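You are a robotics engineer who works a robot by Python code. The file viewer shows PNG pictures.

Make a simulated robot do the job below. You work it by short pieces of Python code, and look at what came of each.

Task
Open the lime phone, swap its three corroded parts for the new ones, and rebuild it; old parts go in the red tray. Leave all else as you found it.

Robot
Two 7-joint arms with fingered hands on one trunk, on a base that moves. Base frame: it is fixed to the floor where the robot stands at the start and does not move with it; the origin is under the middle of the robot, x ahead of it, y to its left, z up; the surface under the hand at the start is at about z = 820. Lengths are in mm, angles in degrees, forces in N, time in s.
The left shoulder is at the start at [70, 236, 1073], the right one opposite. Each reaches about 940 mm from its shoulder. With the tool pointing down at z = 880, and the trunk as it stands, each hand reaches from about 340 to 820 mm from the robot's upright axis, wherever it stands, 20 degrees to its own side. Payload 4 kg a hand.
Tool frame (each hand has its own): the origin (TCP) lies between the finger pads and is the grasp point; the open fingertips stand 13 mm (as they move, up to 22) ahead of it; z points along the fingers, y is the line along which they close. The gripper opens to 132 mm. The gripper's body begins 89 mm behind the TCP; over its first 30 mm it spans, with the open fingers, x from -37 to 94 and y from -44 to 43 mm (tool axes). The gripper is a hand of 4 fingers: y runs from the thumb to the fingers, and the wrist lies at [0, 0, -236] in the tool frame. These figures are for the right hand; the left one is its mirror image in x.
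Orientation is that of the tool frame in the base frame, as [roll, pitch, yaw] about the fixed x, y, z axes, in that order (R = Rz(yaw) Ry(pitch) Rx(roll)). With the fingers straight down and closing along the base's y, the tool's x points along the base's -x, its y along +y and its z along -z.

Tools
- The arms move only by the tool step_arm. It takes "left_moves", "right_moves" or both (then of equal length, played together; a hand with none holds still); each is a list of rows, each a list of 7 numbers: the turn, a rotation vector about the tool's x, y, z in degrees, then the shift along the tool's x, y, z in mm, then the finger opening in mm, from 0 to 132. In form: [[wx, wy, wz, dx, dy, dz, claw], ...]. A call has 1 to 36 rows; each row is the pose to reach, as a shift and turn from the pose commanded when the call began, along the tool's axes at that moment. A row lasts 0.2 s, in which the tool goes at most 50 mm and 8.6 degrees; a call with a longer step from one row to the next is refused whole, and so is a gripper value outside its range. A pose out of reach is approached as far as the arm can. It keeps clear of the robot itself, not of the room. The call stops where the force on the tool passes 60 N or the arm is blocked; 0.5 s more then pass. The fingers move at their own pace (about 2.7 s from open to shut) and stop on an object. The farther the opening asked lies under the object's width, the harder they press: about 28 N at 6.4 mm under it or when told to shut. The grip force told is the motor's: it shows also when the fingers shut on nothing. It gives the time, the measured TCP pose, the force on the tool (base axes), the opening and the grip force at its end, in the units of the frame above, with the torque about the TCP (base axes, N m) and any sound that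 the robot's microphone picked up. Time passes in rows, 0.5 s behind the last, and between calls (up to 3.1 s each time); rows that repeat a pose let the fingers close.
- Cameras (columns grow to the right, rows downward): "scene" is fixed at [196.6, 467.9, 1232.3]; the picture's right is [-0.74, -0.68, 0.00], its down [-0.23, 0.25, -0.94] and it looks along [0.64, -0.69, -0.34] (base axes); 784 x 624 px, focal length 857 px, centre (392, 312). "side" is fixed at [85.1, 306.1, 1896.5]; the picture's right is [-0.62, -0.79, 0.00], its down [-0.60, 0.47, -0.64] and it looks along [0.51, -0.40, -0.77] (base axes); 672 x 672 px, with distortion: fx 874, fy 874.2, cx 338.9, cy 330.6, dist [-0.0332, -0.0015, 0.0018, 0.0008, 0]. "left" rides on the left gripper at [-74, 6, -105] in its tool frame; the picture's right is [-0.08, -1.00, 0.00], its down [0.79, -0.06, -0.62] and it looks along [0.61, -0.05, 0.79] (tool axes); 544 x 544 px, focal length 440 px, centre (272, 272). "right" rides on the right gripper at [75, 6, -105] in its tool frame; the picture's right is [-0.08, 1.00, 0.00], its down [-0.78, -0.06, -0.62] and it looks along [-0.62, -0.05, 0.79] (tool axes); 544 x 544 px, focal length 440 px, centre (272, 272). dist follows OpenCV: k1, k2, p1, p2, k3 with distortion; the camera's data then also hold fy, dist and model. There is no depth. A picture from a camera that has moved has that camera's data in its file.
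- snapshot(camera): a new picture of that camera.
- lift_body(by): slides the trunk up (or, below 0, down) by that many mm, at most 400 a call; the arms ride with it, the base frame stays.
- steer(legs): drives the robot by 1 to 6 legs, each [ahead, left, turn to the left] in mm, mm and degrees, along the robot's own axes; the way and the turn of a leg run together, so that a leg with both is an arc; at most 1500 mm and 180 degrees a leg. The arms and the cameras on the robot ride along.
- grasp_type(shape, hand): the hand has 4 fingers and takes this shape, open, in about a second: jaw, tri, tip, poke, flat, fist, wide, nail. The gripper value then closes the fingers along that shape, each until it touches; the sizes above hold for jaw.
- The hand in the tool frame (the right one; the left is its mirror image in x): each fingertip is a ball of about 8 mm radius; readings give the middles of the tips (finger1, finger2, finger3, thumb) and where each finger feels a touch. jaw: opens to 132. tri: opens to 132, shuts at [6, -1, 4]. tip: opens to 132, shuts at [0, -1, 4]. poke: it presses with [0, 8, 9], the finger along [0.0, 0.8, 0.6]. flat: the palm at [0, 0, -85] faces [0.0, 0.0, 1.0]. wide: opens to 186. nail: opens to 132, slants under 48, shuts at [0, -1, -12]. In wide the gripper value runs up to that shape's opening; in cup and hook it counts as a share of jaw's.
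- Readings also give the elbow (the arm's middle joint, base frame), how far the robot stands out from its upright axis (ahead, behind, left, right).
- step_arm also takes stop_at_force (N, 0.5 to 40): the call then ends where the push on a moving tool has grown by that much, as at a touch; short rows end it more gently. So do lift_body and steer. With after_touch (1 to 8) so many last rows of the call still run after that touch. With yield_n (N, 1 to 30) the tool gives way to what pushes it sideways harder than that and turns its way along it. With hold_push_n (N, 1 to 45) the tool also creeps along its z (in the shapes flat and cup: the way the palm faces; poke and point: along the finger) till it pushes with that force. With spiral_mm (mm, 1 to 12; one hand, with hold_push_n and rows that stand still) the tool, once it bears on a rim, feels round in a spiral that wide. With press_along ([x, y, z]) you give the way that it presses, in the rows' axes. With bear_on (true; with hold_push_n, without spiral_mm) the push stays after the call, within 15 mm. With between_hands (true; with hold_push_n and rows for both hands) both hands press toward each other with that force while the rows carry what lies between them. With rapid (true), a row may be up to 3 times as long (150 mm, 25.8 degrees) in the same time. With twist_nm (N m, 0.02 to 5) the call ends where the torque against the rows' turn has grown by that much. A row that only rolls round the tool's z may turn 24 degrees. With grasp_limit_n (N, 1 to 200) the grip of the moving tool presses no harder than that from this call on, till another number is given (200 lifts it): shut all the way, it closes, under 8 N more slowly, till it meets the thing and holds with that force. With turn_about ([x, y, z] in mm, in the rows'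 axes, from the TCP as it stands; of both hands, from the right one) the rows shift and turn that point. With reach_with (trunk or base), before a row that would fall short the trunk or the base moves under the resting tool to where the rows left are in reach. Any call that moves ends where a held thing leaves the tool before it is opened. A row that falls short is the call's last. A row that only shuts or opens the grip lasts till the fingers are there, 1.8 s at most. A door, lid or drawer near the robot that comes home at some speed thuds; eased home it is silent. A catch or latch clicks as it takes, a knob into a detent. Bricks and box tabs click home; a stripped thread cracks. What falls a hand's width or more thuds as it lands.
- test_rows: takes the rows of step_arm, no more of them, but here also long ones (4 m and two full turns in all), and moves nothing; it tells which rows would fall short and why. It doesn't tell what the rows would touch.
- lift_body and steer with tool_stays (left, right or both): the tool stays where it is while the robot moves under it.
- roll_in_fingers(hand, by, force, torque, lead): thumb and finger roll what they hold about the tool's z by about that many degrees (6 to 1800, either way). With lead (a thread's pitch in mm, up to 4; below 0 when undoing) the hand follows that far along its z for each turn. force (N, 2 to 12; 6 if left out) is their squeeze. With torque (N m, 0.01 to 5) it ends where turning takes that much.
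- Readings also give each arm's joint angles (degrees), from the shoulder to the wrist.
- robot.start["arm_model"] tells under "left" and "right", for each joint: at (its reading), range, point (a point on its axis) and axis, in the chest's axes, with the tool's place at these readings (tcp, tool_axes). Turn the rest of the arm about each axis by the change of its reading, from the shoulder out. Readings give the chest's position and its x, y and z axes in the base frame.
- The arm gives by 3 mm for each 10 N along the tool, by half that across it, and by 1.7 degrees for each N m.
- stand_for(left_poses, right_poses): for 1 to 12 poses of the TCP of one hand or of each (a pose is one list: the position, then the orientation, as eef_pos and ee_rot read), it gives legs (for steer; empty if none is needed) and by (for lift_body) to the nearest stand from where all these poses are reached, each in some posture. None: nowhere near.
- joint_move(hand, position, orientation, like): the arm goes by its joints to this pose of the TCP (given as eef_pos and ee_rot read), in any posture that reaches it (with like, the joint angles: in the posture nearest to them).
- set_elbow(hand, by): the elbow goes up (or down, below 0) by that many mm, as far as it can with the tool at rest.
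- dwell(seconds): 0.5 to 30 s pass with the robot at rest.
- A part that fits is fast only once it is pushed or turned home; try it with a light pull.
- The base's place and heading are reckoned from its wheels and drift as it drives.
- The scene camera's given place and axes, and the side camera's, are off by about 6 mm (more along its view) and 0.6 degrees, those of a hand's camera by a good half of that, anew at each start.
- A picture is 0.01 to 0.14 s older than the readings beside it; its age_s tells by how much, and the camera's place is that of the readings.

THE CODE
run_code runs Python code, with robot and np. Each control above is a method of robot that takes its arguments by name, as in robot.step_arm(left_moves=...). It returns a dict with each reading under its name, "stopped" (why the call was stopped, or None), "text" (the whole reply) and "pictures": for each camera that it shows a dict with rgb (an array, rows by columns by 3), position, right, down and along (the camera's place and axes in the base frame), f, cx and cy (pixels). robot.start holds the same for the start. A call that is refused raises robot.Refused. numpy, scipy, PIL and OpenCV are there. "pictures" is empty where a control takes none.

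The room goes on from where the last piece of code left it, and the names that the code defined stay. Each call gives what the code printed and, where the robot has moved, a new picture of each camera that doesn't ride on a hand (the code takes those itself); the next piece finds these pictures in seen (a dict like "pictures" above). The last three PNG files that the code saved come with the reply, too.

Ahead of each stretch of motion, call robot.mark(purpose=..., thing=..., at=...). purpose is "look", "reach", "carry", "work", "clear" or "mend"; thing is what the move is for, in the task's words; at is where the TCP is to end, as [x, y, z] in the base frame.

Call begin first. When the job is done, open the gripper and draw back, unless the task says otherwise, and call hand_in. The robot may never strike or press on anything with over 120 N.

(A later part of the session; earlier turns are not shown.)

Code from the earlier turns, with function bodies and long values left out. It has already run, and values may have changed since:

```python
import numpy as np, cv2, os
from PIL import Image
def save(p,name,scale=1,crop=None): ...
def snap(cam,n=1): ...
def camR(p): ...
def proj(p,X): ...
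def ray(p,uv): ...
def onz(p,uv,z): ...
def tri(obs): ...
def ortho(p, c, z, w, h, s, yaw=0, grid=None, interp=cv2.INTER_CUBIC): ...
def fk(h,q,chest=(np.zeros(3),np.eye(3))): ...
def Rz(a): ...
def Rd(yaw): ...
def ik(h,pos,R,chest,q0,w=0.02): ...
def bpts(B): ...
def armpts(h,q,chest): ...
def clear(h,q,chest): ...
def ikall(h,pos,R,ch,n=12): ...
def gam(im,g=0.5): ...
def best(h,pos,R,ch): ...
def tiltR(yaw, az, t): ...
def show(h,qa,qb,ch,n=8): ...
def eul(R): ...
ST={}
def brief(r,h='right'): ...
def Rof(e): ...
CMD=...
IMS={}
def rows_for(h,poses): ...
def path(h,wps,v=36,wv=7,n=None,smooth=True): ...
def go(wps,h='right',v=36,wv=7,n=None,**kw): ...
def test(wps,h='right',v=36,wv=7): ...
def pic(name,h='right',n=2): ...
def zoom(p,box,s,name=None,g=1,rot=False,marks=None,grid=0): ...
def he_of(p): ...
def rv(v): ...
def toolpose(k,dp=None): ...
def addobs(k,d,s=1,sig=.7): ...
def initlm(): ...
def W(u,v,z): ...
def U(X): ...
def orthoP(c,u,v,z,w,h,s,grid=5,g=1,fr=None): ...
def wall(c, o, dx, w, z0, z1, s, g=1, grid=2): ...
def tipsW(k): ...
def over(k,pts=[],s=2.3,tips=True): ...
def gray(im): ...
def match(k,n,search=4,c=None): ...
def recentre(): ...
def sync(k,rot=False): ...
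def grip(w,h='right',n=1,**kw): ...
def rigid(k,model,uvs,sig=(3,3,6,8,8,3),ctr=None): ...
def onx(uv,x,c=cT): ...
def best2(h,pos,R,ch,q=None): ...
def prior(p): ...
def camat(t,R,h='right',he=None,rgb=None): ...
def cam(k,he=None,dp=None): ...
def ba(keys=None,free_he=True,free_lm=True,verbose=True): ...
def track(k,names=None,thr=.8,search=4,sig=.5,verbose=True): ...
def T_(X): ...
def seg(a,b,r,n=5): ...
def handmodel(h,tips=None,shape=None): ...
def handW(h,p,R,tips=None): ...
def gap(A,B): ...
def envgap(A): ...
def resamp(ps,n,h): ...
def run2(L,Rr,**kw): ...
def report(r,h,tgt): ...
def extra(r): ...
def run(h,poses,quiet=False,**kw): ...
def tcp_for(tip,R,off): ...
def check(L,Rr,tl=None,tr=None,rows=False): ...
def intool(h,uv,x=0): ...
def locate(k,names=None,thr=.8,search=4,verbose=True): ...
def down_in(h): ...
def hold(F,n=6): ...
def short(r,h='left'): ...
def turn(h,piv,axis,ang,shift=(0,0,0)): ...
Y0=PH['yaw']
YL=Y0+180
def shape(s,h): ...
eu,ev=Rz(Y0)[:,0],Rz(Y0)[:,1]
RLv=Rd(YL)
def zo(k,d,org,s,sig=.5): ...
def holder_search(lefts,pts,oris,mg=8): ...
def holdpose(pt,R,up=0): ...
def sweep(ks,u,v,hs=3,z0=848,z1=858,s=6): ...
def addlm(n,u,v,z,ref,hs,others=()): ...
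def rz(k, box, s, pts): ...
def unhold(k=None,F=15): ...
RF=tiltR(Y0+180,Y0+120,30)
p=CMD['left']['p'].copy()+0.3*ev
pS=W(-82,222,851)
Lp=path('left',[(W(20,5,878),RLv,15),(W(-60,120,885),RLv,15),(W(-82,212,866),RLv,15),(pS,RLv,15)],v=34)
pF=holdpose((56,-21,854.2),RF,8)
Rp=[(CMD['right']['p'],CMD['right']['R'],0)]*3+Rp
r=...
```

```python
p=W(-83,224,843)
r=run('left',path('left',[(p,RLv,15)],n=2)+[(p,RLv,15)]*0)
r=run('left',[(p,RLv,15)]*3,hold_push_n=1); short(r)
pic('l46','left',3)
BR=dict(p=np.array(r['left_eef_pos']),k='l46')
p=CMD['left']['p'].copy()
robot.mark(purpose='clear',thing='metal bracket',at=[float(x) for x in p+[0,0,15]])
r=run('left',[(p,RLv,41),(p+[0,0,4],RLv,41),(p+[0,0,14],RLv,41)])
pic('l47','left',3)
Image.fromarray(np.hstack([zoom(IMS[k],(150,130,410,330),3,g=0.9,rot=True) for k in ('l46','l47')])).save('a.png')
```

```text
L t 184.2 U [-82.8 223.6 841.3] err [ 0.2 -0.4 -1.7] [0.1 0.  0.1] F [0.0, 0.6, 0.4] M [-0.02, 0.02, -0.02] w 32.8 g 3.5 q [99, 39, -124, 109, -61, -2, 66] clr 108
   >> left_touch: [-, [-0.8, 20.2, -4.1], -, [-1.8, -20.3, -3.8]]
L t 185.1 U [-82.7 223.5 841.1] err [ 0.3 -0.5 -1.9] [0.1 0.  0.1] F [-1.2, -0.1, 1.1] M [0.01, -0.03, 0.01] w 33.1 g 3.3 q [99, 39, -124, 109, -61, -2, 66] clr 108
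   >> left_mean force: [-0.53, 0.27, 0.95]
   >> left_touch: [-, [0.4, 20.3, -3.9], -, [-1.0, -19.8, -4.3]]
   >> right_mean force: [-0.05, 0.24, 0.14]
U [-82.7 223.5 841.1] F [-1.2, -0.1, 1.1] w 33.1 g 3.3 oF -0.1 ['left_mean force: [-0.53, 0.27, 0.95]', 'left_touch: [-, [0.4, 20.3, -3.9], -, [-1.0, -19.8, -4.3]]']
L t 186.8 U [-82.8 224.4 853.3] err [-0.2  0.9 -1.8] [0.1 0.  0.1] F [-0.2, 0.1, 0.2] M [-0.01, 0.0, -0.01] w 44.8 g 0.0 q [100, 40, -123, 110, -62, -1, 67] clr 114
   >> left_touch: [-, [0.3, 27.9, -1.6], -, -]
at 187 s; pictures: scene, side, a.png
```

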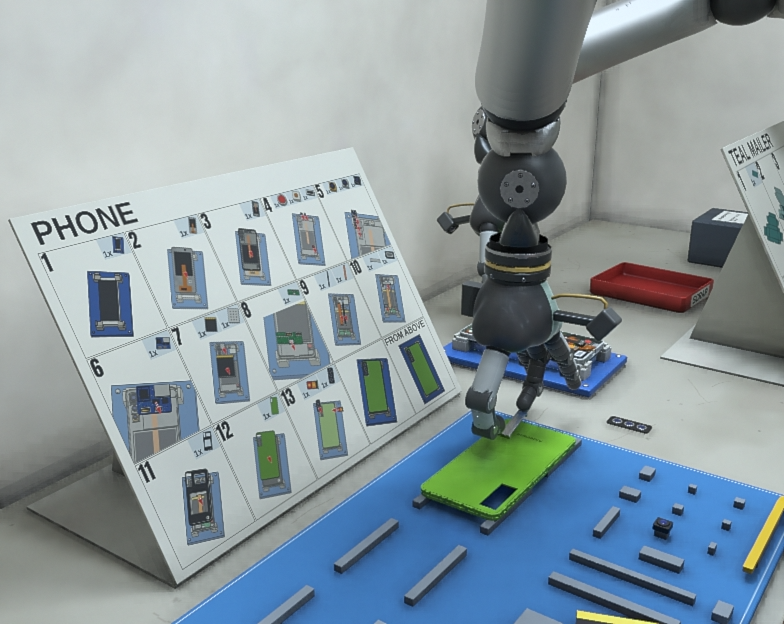

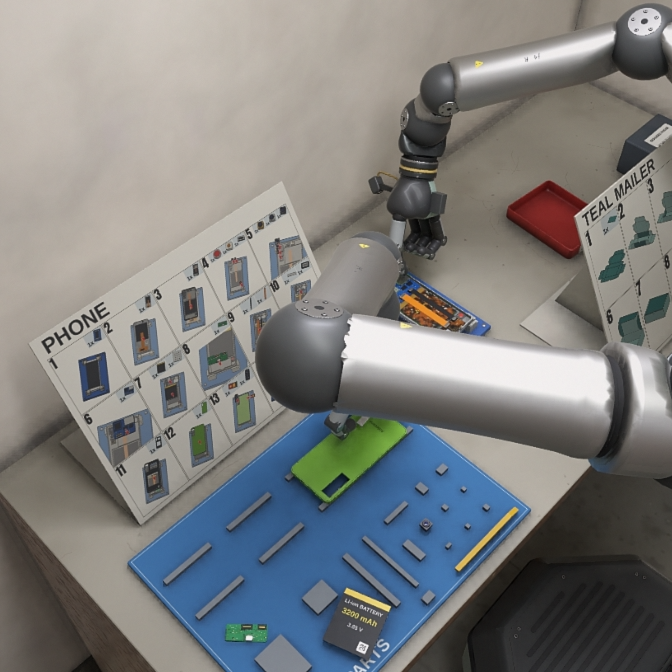

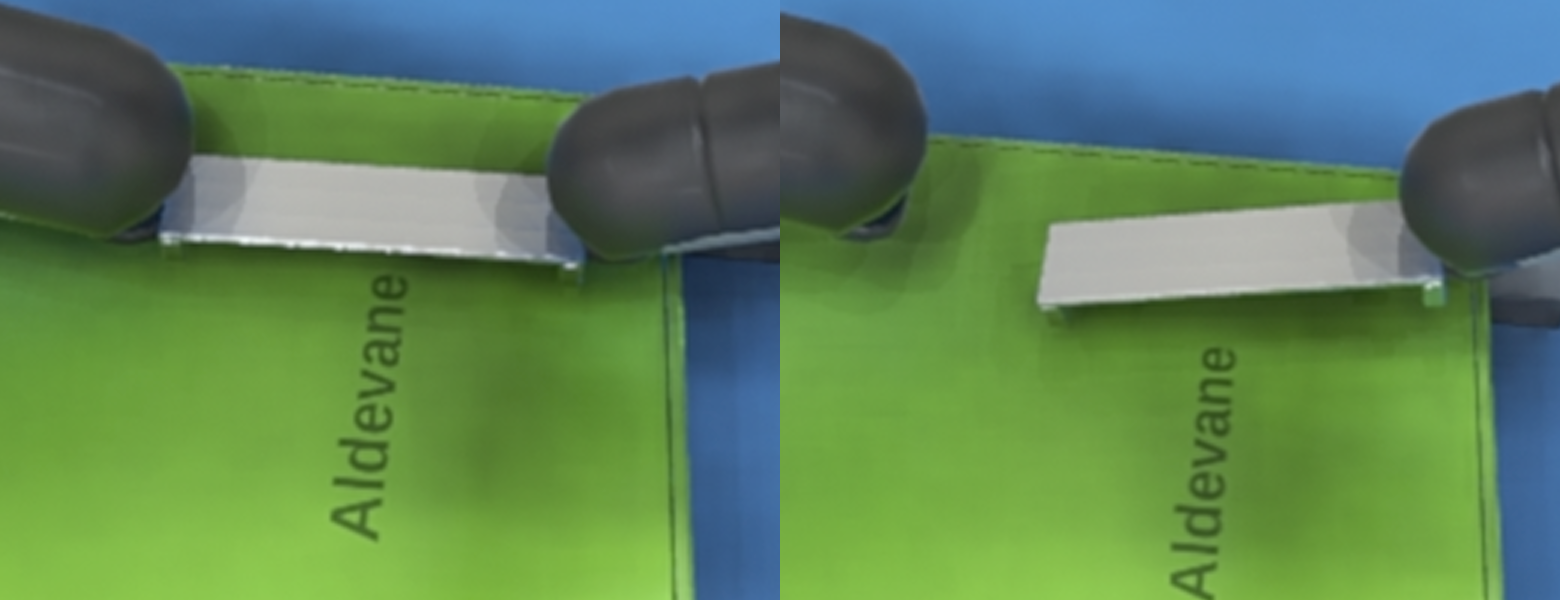

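```python
pic('p48','right',6); pic('l48','left',6); sc,_=snap('scene',8)
zoom(IMS['l48'],(150,215,260,300),12,'a.png',g=0.7,rot=True)
zoom(IMS['p48'],(0,220,130,320),10,'b.png',g=0.7,rot=True)
zoom(sc,(410,385,600,540),7,'c.png',g=.8)
print(ST['left_fingertips'])
```

```text
[[-23.8, 102.0, -11.6], [-0.3, 31.2, -9.3], [22.8, 102.1, -12.2], [-0.5, -30.4, -12.0]]
at 187 s; pictures: a.png, b.png, c.png
```

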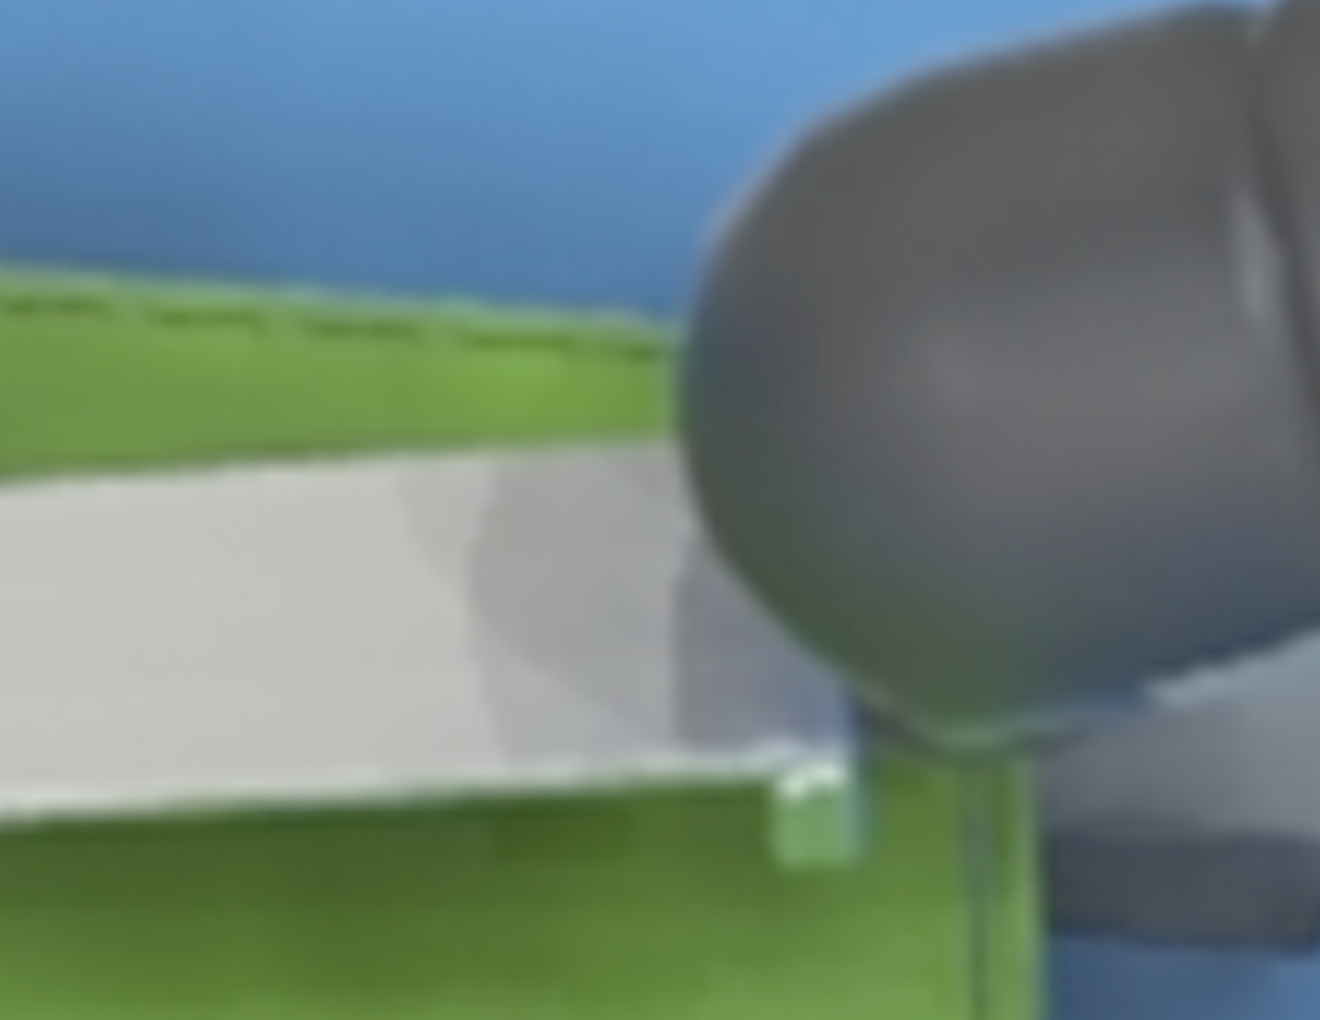

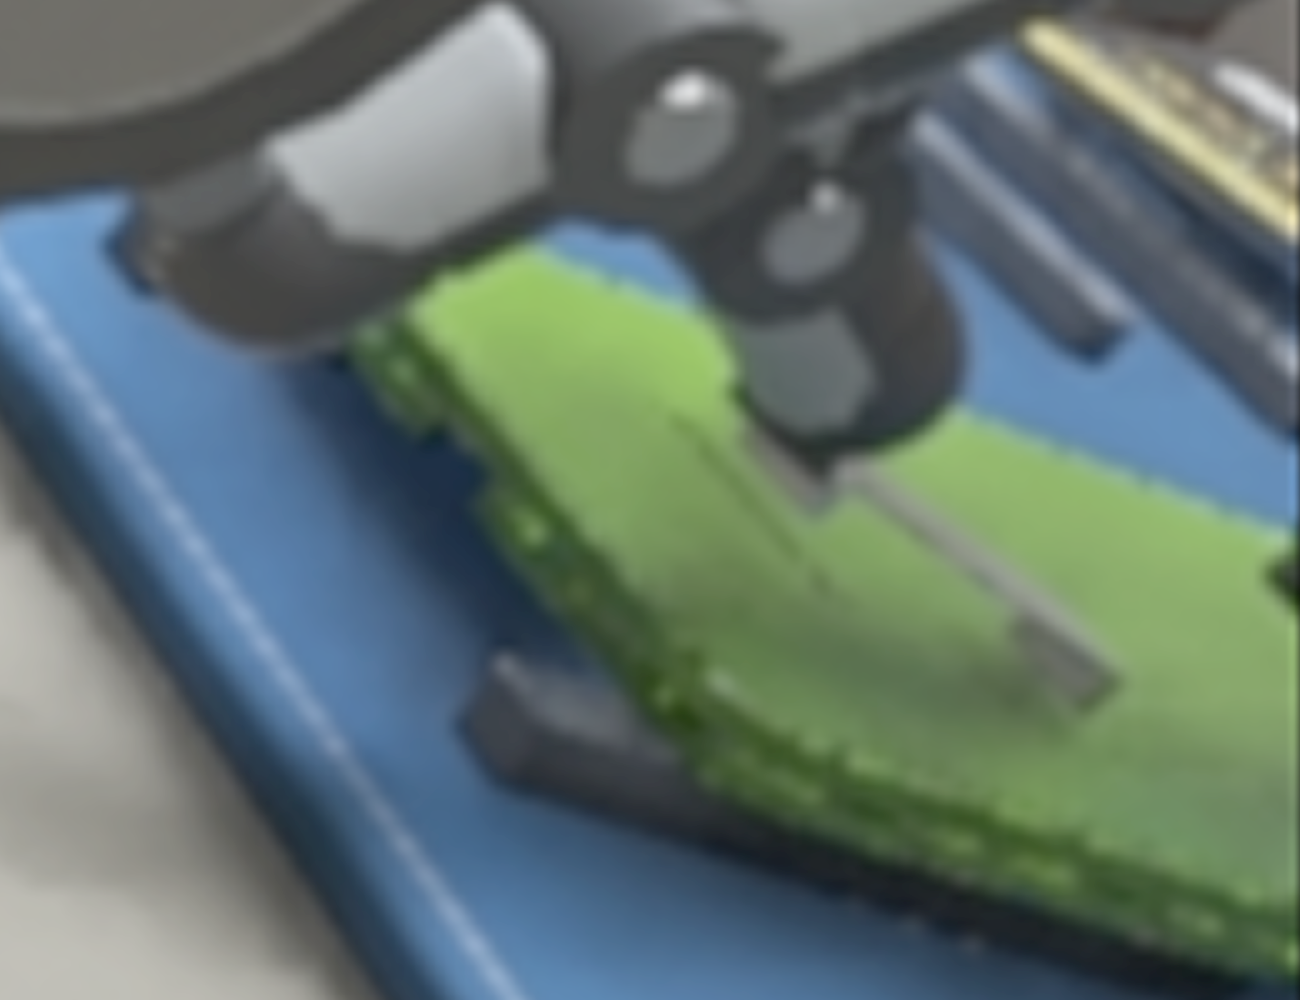

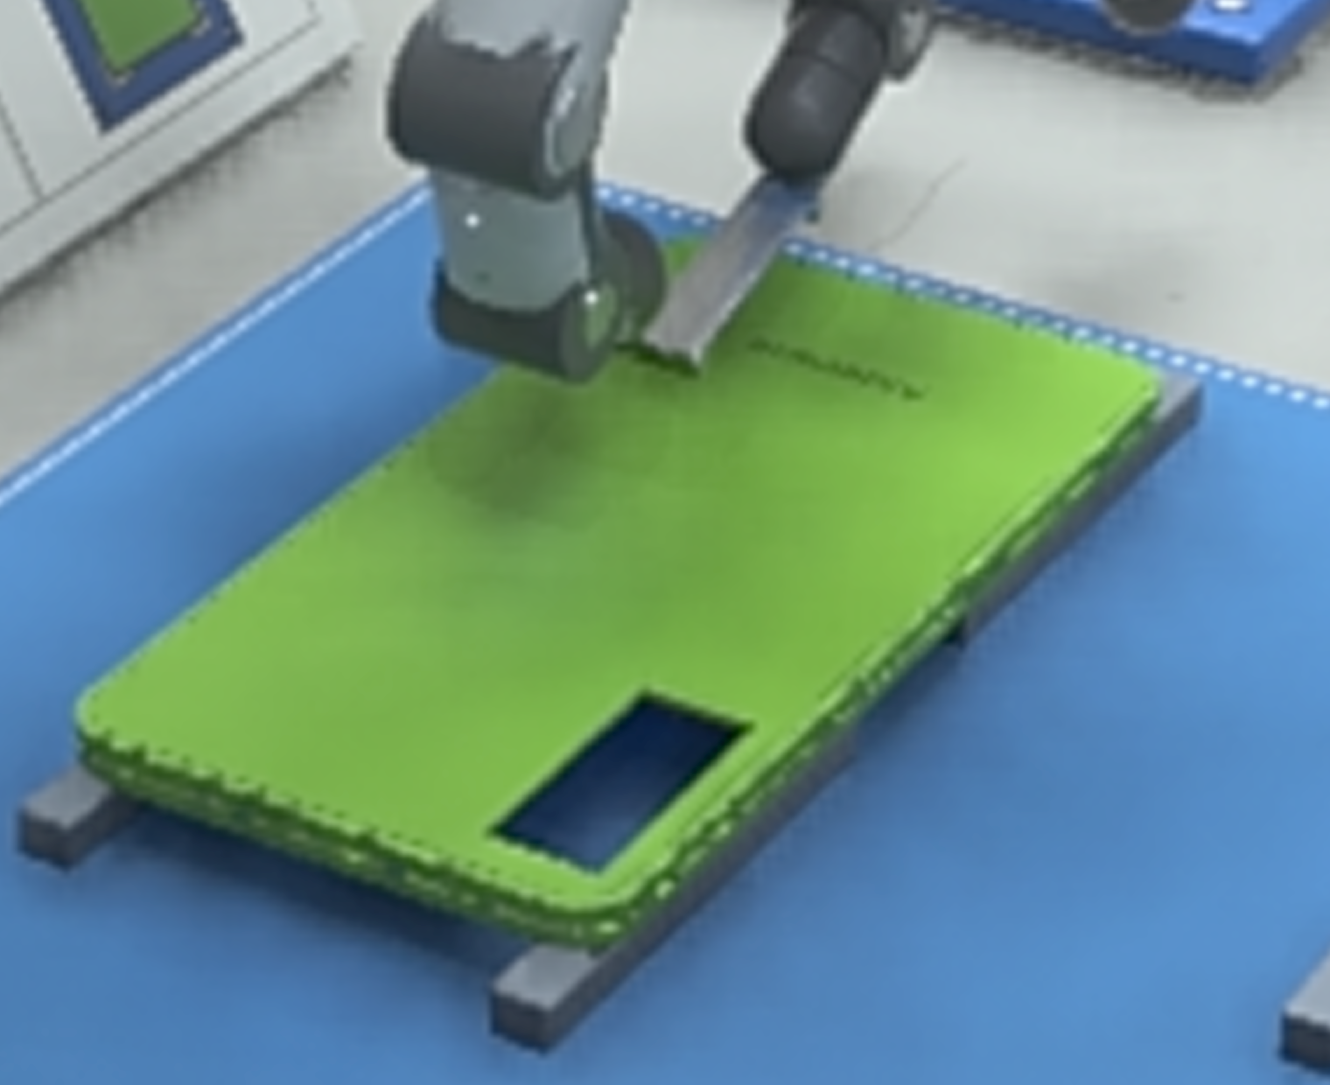

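```python
CMD['left']['p']=np.array(ST['left_eef_pos'])+[0,0,.8]
Rs=tiltR(YL,Y0-90,3)
p=W(-83,222,853.5)
robot.mark(purpose='mend',thing='metal bracket (clings to the finger nail)',at=[float(x) for x in W(-83,222,842)])
r=run('left',[(p,Rs,30),(p,Rs,16)]+[(p+[0,0,-4],Rs,16),(p+[0,0,-7],Rs,16)],grasp_limit_n=2)
r=run('left',[(p+[0,0,-7],Rs,16)]*5,hold_push_n=4); short(r)
pic('l49','left',3); pic('p49','right',4)
zoom(IMS['l49'],(150,170,410,330),5,'a.png',g=0.8,rot=True)
zoom(IMS['p49'],(0,220,130,320),10,'b.png',g=0.7,rot=True)
```

```text
L t 190.0 U [-82.5 221.8 846.9] err [ 0.5 -0.1  0.4] [0.1 0.  0.1] F [-0.3, -0.5, 0.1] M [-0.01, 0.03, 0.01] w 18.3 g 2.8 q [99, 42, -123, 110, -60, -1, 65] clr 111
   >> left_touch: [-, [0.3, 11.0, -5.1], -, -]
L t 190.8 U [-82.4 221.7 847.1] err [ 0.6 -0.2  0.6] [0.1 0.  0.1] F [0.4, -0.5, 0.2] M [0.0, -0.01, -0.02] w 16.1 g 0.1 q [99, 42, -123, 110, -60, -1, 64] clr 111
   >> left_mean force: [0.39, -0.16, 0.1]
   >> left_touch: [-, [0.1, 12.0, -3.5], -, -]
   >> right_mean force: [1.02, -0.5, -0.46]
   >> stopped in row 2 (left hand): the held thing left the tool; the commanded pose is now the measured one
U [-82.4 221.7 847.1] F [0.4, -0.5, 0.2] w 16.1 g 0.1 oF 0.9 ['left_mean force: [0.39, -0.16, 0.1]', 'left_touch: [-, [0.1, 12.0, -3.5], -, -]', 'stopped in row 2 (left hand): the held thing left the tool; the commanded pose is now the measured one']
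at 191 s; pictures: scene, side, a.png, b.png
```

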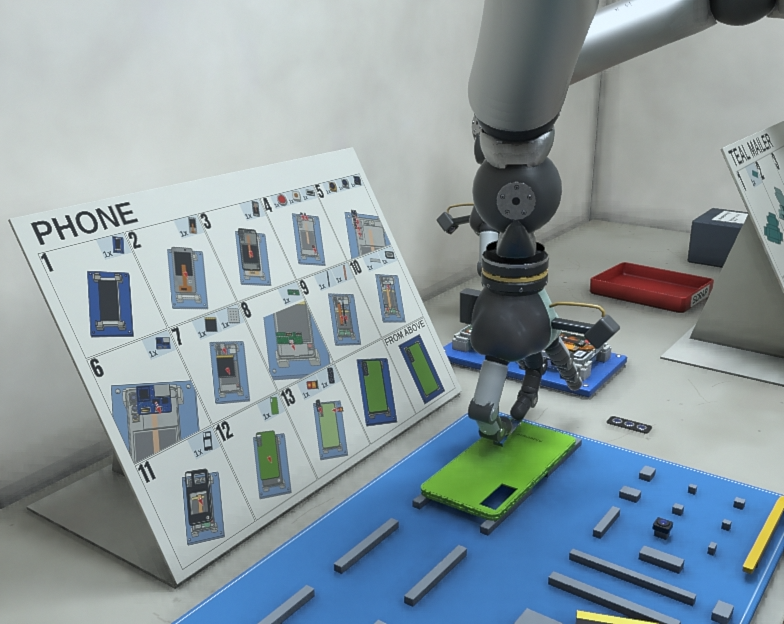

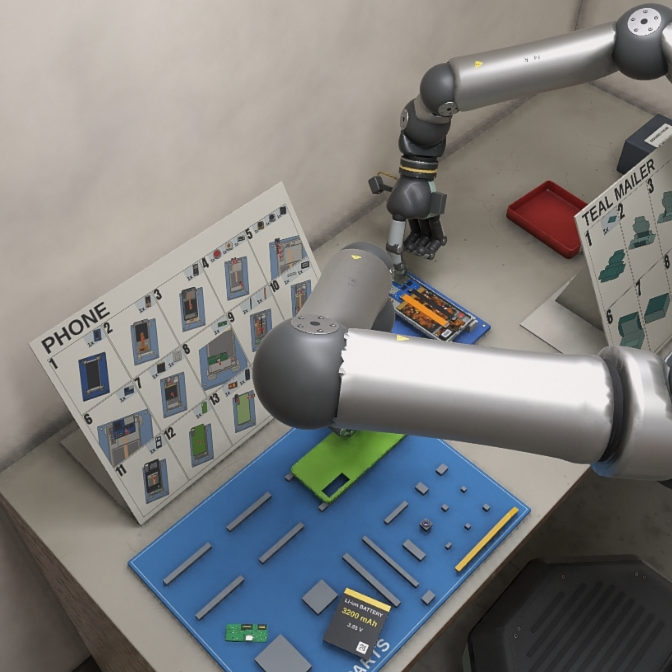

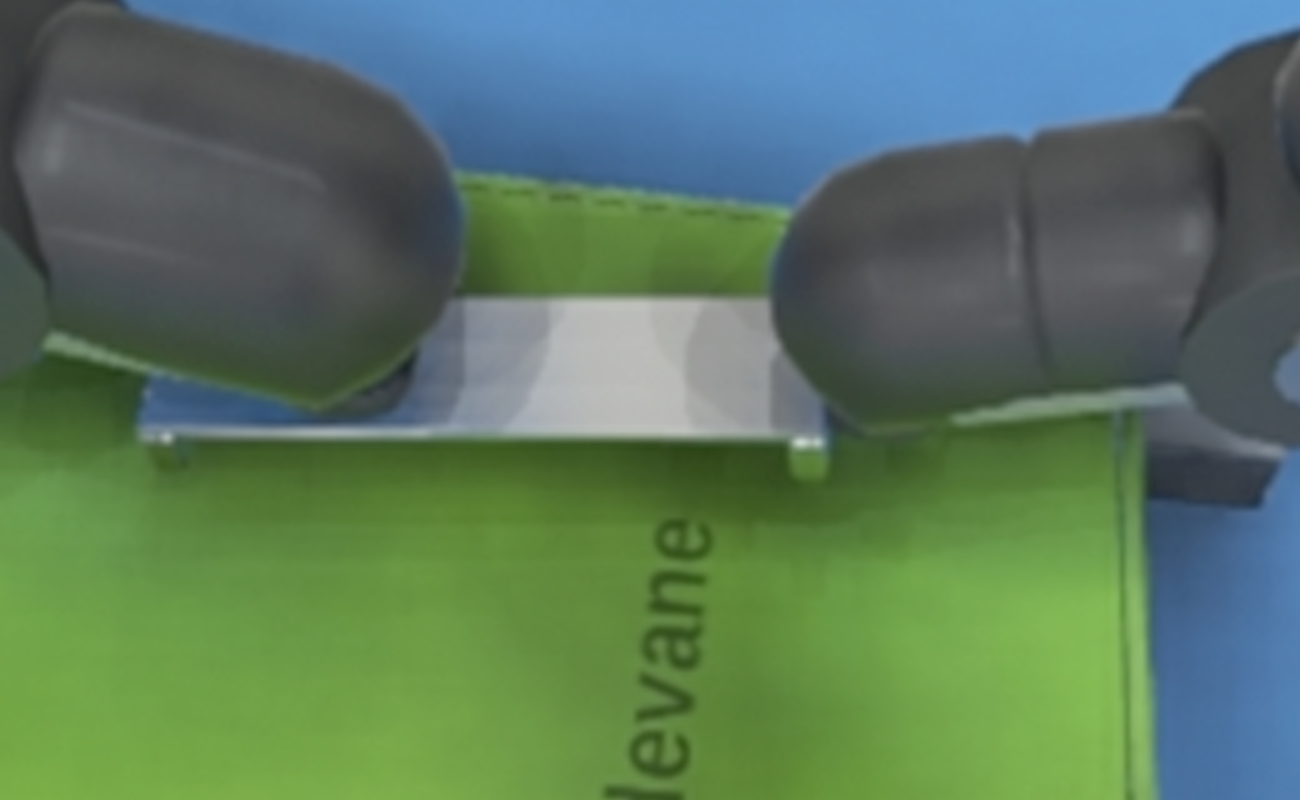

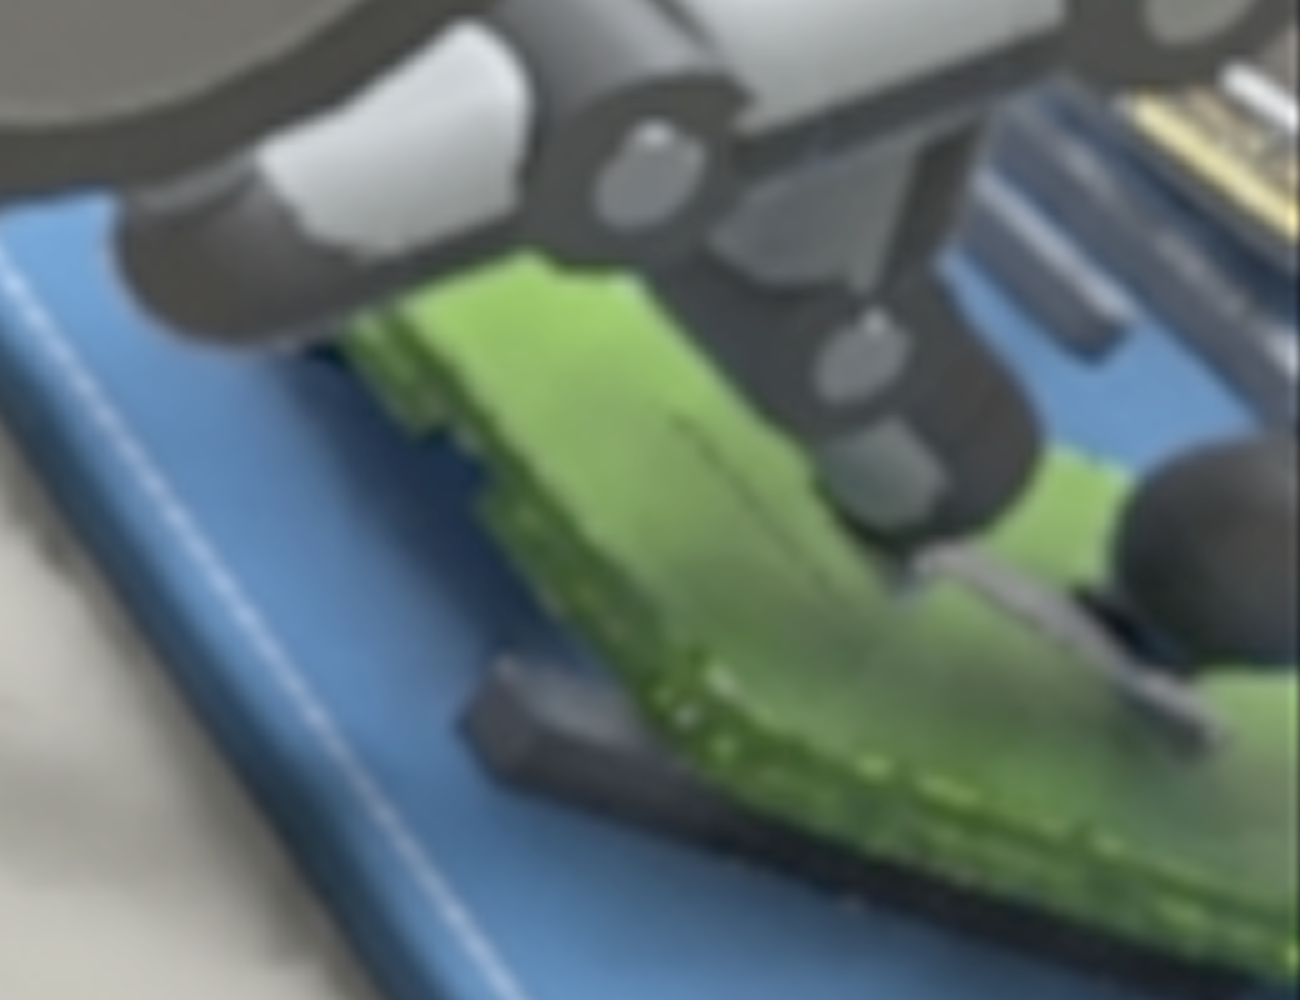

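```python
CMD['left']['R']=Rs; p=CMD['left']['p'].copy()
r=run('left',[(p,Rs,16.5)]*6,hold_push_n=4); short(r)
pic('l50','left',3)
if not r['stopped']:
    p=CMD['left']['p'].copy()
    r=run('left',[(p,Rs,21),(p,Rs,25),(p,Rs,25)],hold_push_n=4); short(r)
pic('l51','left',3); pic('p50','right',4)
Image.fromarray(np.vstack([zoom(IMS[k],(150,210,410,310),5,g=0.8,rot=True) for k in ('l50','l51')])).save('a.png')
zoom(IMS['p50'],(0,220,130,320),10,'b.png',g=0.7,rot=True)
```

```text
L t 192.4 U [-82.8 221.7 843.3] err [-0.4  0.  -3.8] [ 0.3 -0.1  0.1] F [-0.2, 0.6, 3.9] M [0.1, -0.01, -0.01] w 17.2 g 0.2 q [99, 42, -123, 110, -59, -1, 64] clr 110
   >> left_mean force: [-0.38, 0.1, 2.07]
   >> left_touch: [-, [-1.5, 13.1, -3.1], -, [0.1, -17.3, -3.9]]
   >> right_mean force: [0.14, -0.21, 0.14]
U [-82.8 221.7 843.3] F [-0.2, 0.6, 3.9] w 17.2 g 0.2 oF 0.1 ['left_mean force: [-0.38, 0.1, 2.07]', 'left_touch: [-, [-1.5, 13.1, -3.1], -, [0.1, -17.3, -3.9]]']
L t 193.7 U [-82.9 219.5 843.4] err [ 0.2 -2.2  0.1] [ 0.2 -0.1  0.1] F [0.6, -1.0, 4.1] M [0.11, -0.01, -0.04] w 25.6 g 0.0 q [99, 42, -123, 110, -59, -1, 64] clr 109
   >> left_mean force: [-0.25, -0.58, 3.17]
   >> left_touch: [-, -, -, [0.7, -23.0, -3.1]]
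   >> right_mean force: [-0.01, -0.11, -0.21]
U [-82.9 219.5 843.4] F [0.6, -1.0, 4.1] w 25.6 g 0.0 oF 0.9 ['left_mean force: [-0.25, -0.58, 3.17]', 'left_touch: [-, -, -, [0.7, -23.0, -3.1]]']
at 194 s; pictures: scene, side, a.png, b.png
```

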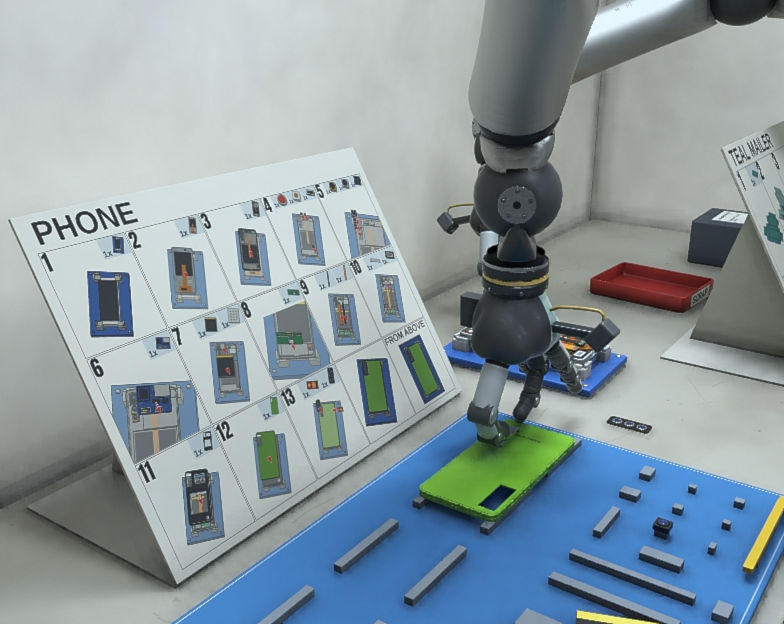

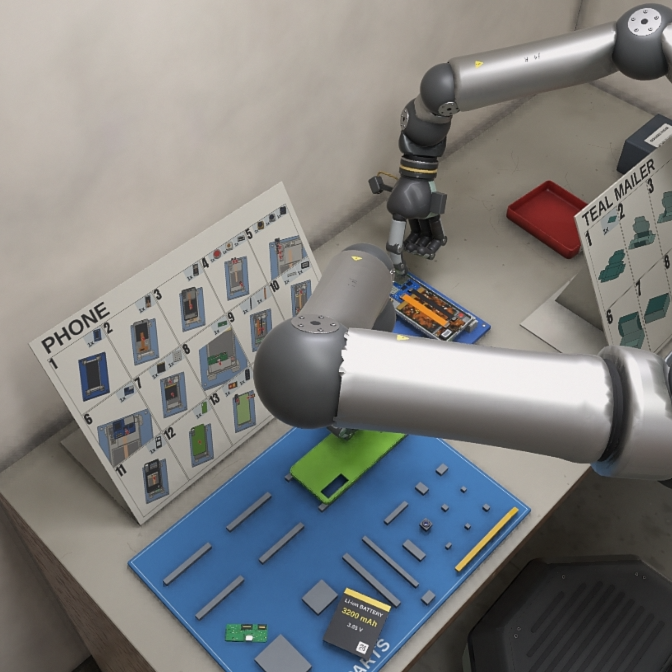

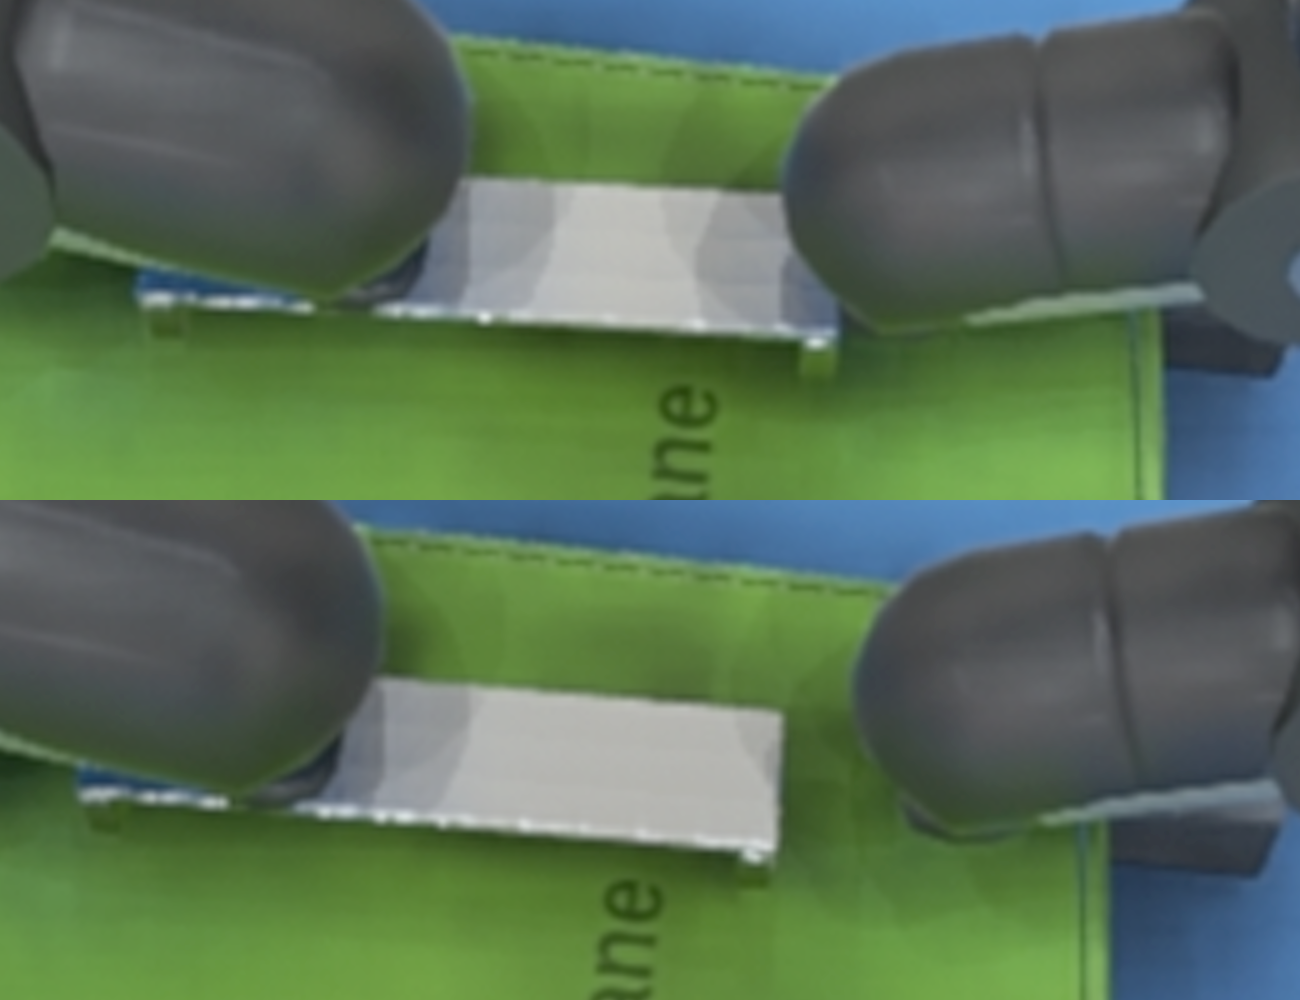

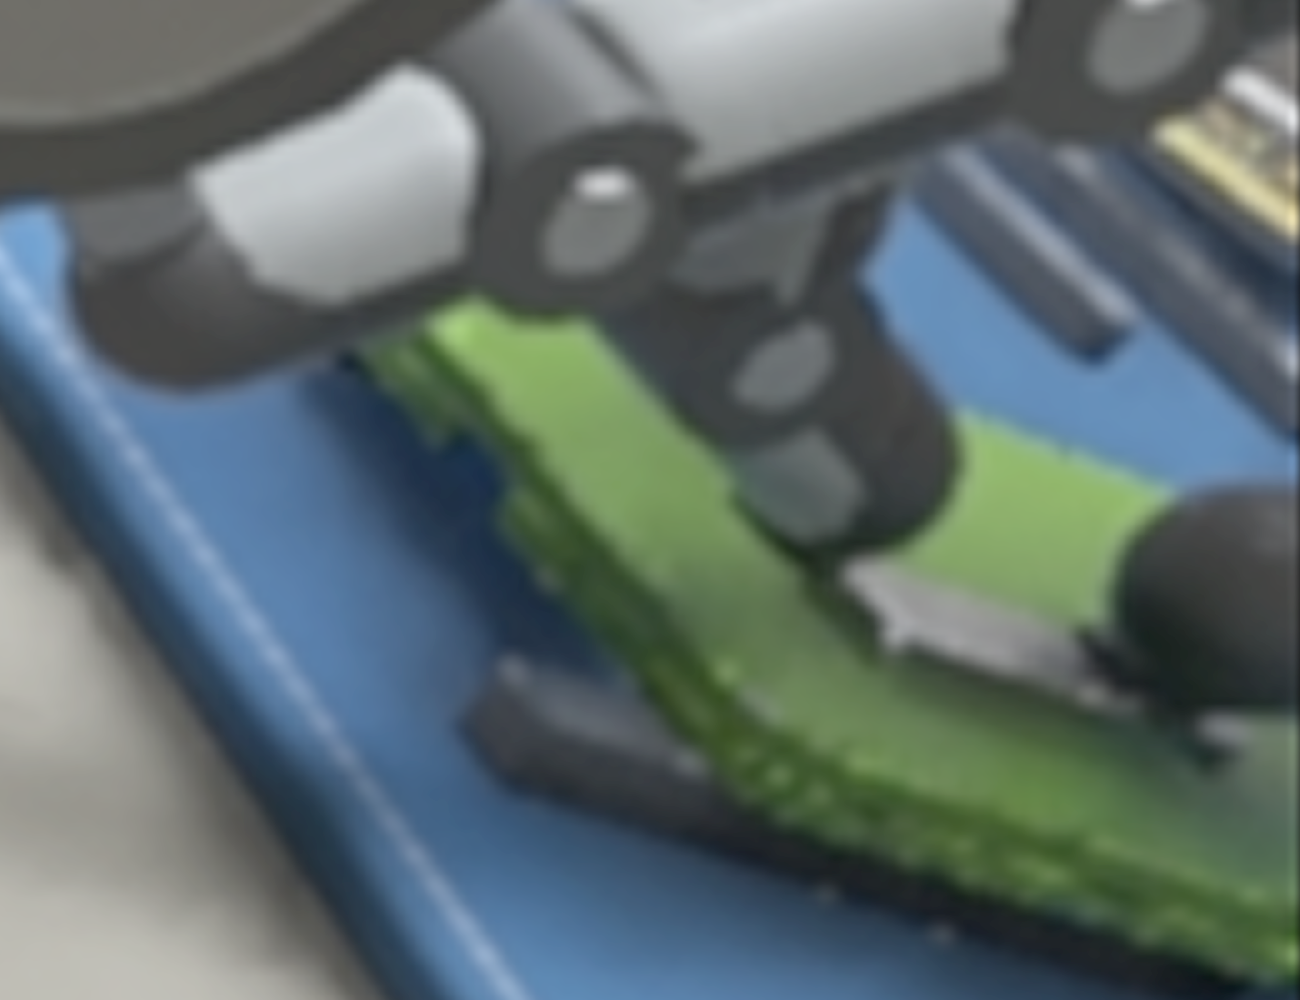

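```python
p=CMD['left']['p'].copy(); CMD['left']['R']=Rs
robot.mark(purpose='clear',thing='metal bracket',at=[float(x) for x in p+[0,0,15]])
r=run('left',[(p+[0,0,5],Rs,25),(p+[0,0,15],RLv,25)])
pic('l52','left',3)
sync('p47')
pO=W(-14,3.2,862)
robot.mark(purpose='reach',thing='orange flex cable',at=[float(x) for x in W(-14,3.2,851)])
Lp=path('left',[(W(-60,140,885),RLv,18),(W(-18,15,880),RLv,10),(pO,RLv,9.5)],v=36)
Rp=path('right',[(holdpose((56,-21,854.2),RF,3),RF,0)],n=4)
if check(Lp,Rp,rows=True):
    r=run2(Lp,Rp)
    robot.mark(purpose='work',thing='hold the phone down',at=[float(x) for x in holdpose((56,-21,854.2),RF,0)])
    r=hold(15,6)
    pic('l53','left',4); pic('p51','right',4); locate('l53'); locate('p51')
    zoom(IMS['l53'],(0,0,544,544),2.3,'a.png',g=0.8,rot=True)
    zoom(IMS['p51'],(0,0,544,544),2.3,'b.png',g=0.8,rot=True)
    zoom(IMS['l52'],(150,130,410,330),3,'c.png',g=0.9,rot=True)
```

```text
L t 194.6 U [-83.4 220.3 857.8] err [-0.6  0.7 -0.6] [-0.1 -0.3  0.2] F [0.0, -0.1, 0.2] M [0.06, 0.0, 0.0] w 25.9 g 0.1 q [100, 40, -122, 111, -63, -1, 67] clr 118
sync [-2.42 -0.05  3.78] [ 0.05  0.44 -0.48]
rows 9 hand gap min 17 end 17 env L 81 R 124
['every row is in reach']
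L t 197.6 U [-14.2   5.6 860.7] err [-0.5  2.3 -1.3] [0.1 0.  0.1] F [-0.3, -0.2, -0.5] M [0.01, 0.03, 0.04] w 10.2 g 0.0 q [94, 5, -114, 80, -66, 8, 76] clr 114
R t 197.6 U [ 57.3 -22.6 870.6] err [-1.6 -0.6 -0.9] [ 0.   0.4 -0.5] F [0.2, -0.4, 0.2] M [-0.01, 0.02, 0.02] w 0.1 g 0.1 q [91, 10, -122, 55, -49, 46, -122] clr 117
R t 199.0 U [ 57.4 -21.9 867.1] err [-1.6  0.1 -4.4] [ 0.5  0.4 -0.5] F [-0.6, -0.9, 14.9] M [0.05, -0.02, -0.01] w 0.1 g 0.0 q [90, 9, -122, 53, -48, 47, -122] clr 113
   >> left_mean force: [0.28, -0.01, 0.01]
   >> right_mean force: [-1.12, -0.59, 12.16]
   >> right_still pressing with: 15
   >> right_touch: [-, -, -, [6.4, 3.1, 13.8]]
l53 EP(0.4,-0.8)0.96 c1(0.4,-0.2)0.98 BB(0.6,-0.1)0.96 BE(0.5,-0.2)0.99 BF(0.6,-0.1)0.97 CHP(0.1,0.1)0.89
l53 [-0.53  0.08  0.01 -0.02 -0.07  0.07] n 6 rms px 0.59 []
  tool U [-14.45   5.21 860.85] rot err [ 0.07 -0.12  0.14]
p51 FC(-0.3,-0.2)0.84 EP(-0.3,-0.2)0.98 c1(-0.2,-0.4)0.99 BB(0.9,-1.0)0.82
p51 [ 0.43  0.23  0.22  0.02  0.09 -0.07] n 4 rms px 0.31 []
  tool U [ 58.34 -20.82 867.85] rot err [ 0.4   0.37 -0.46]
at 199 s; pictures: scene, side, a.png, b.png, c.png
```

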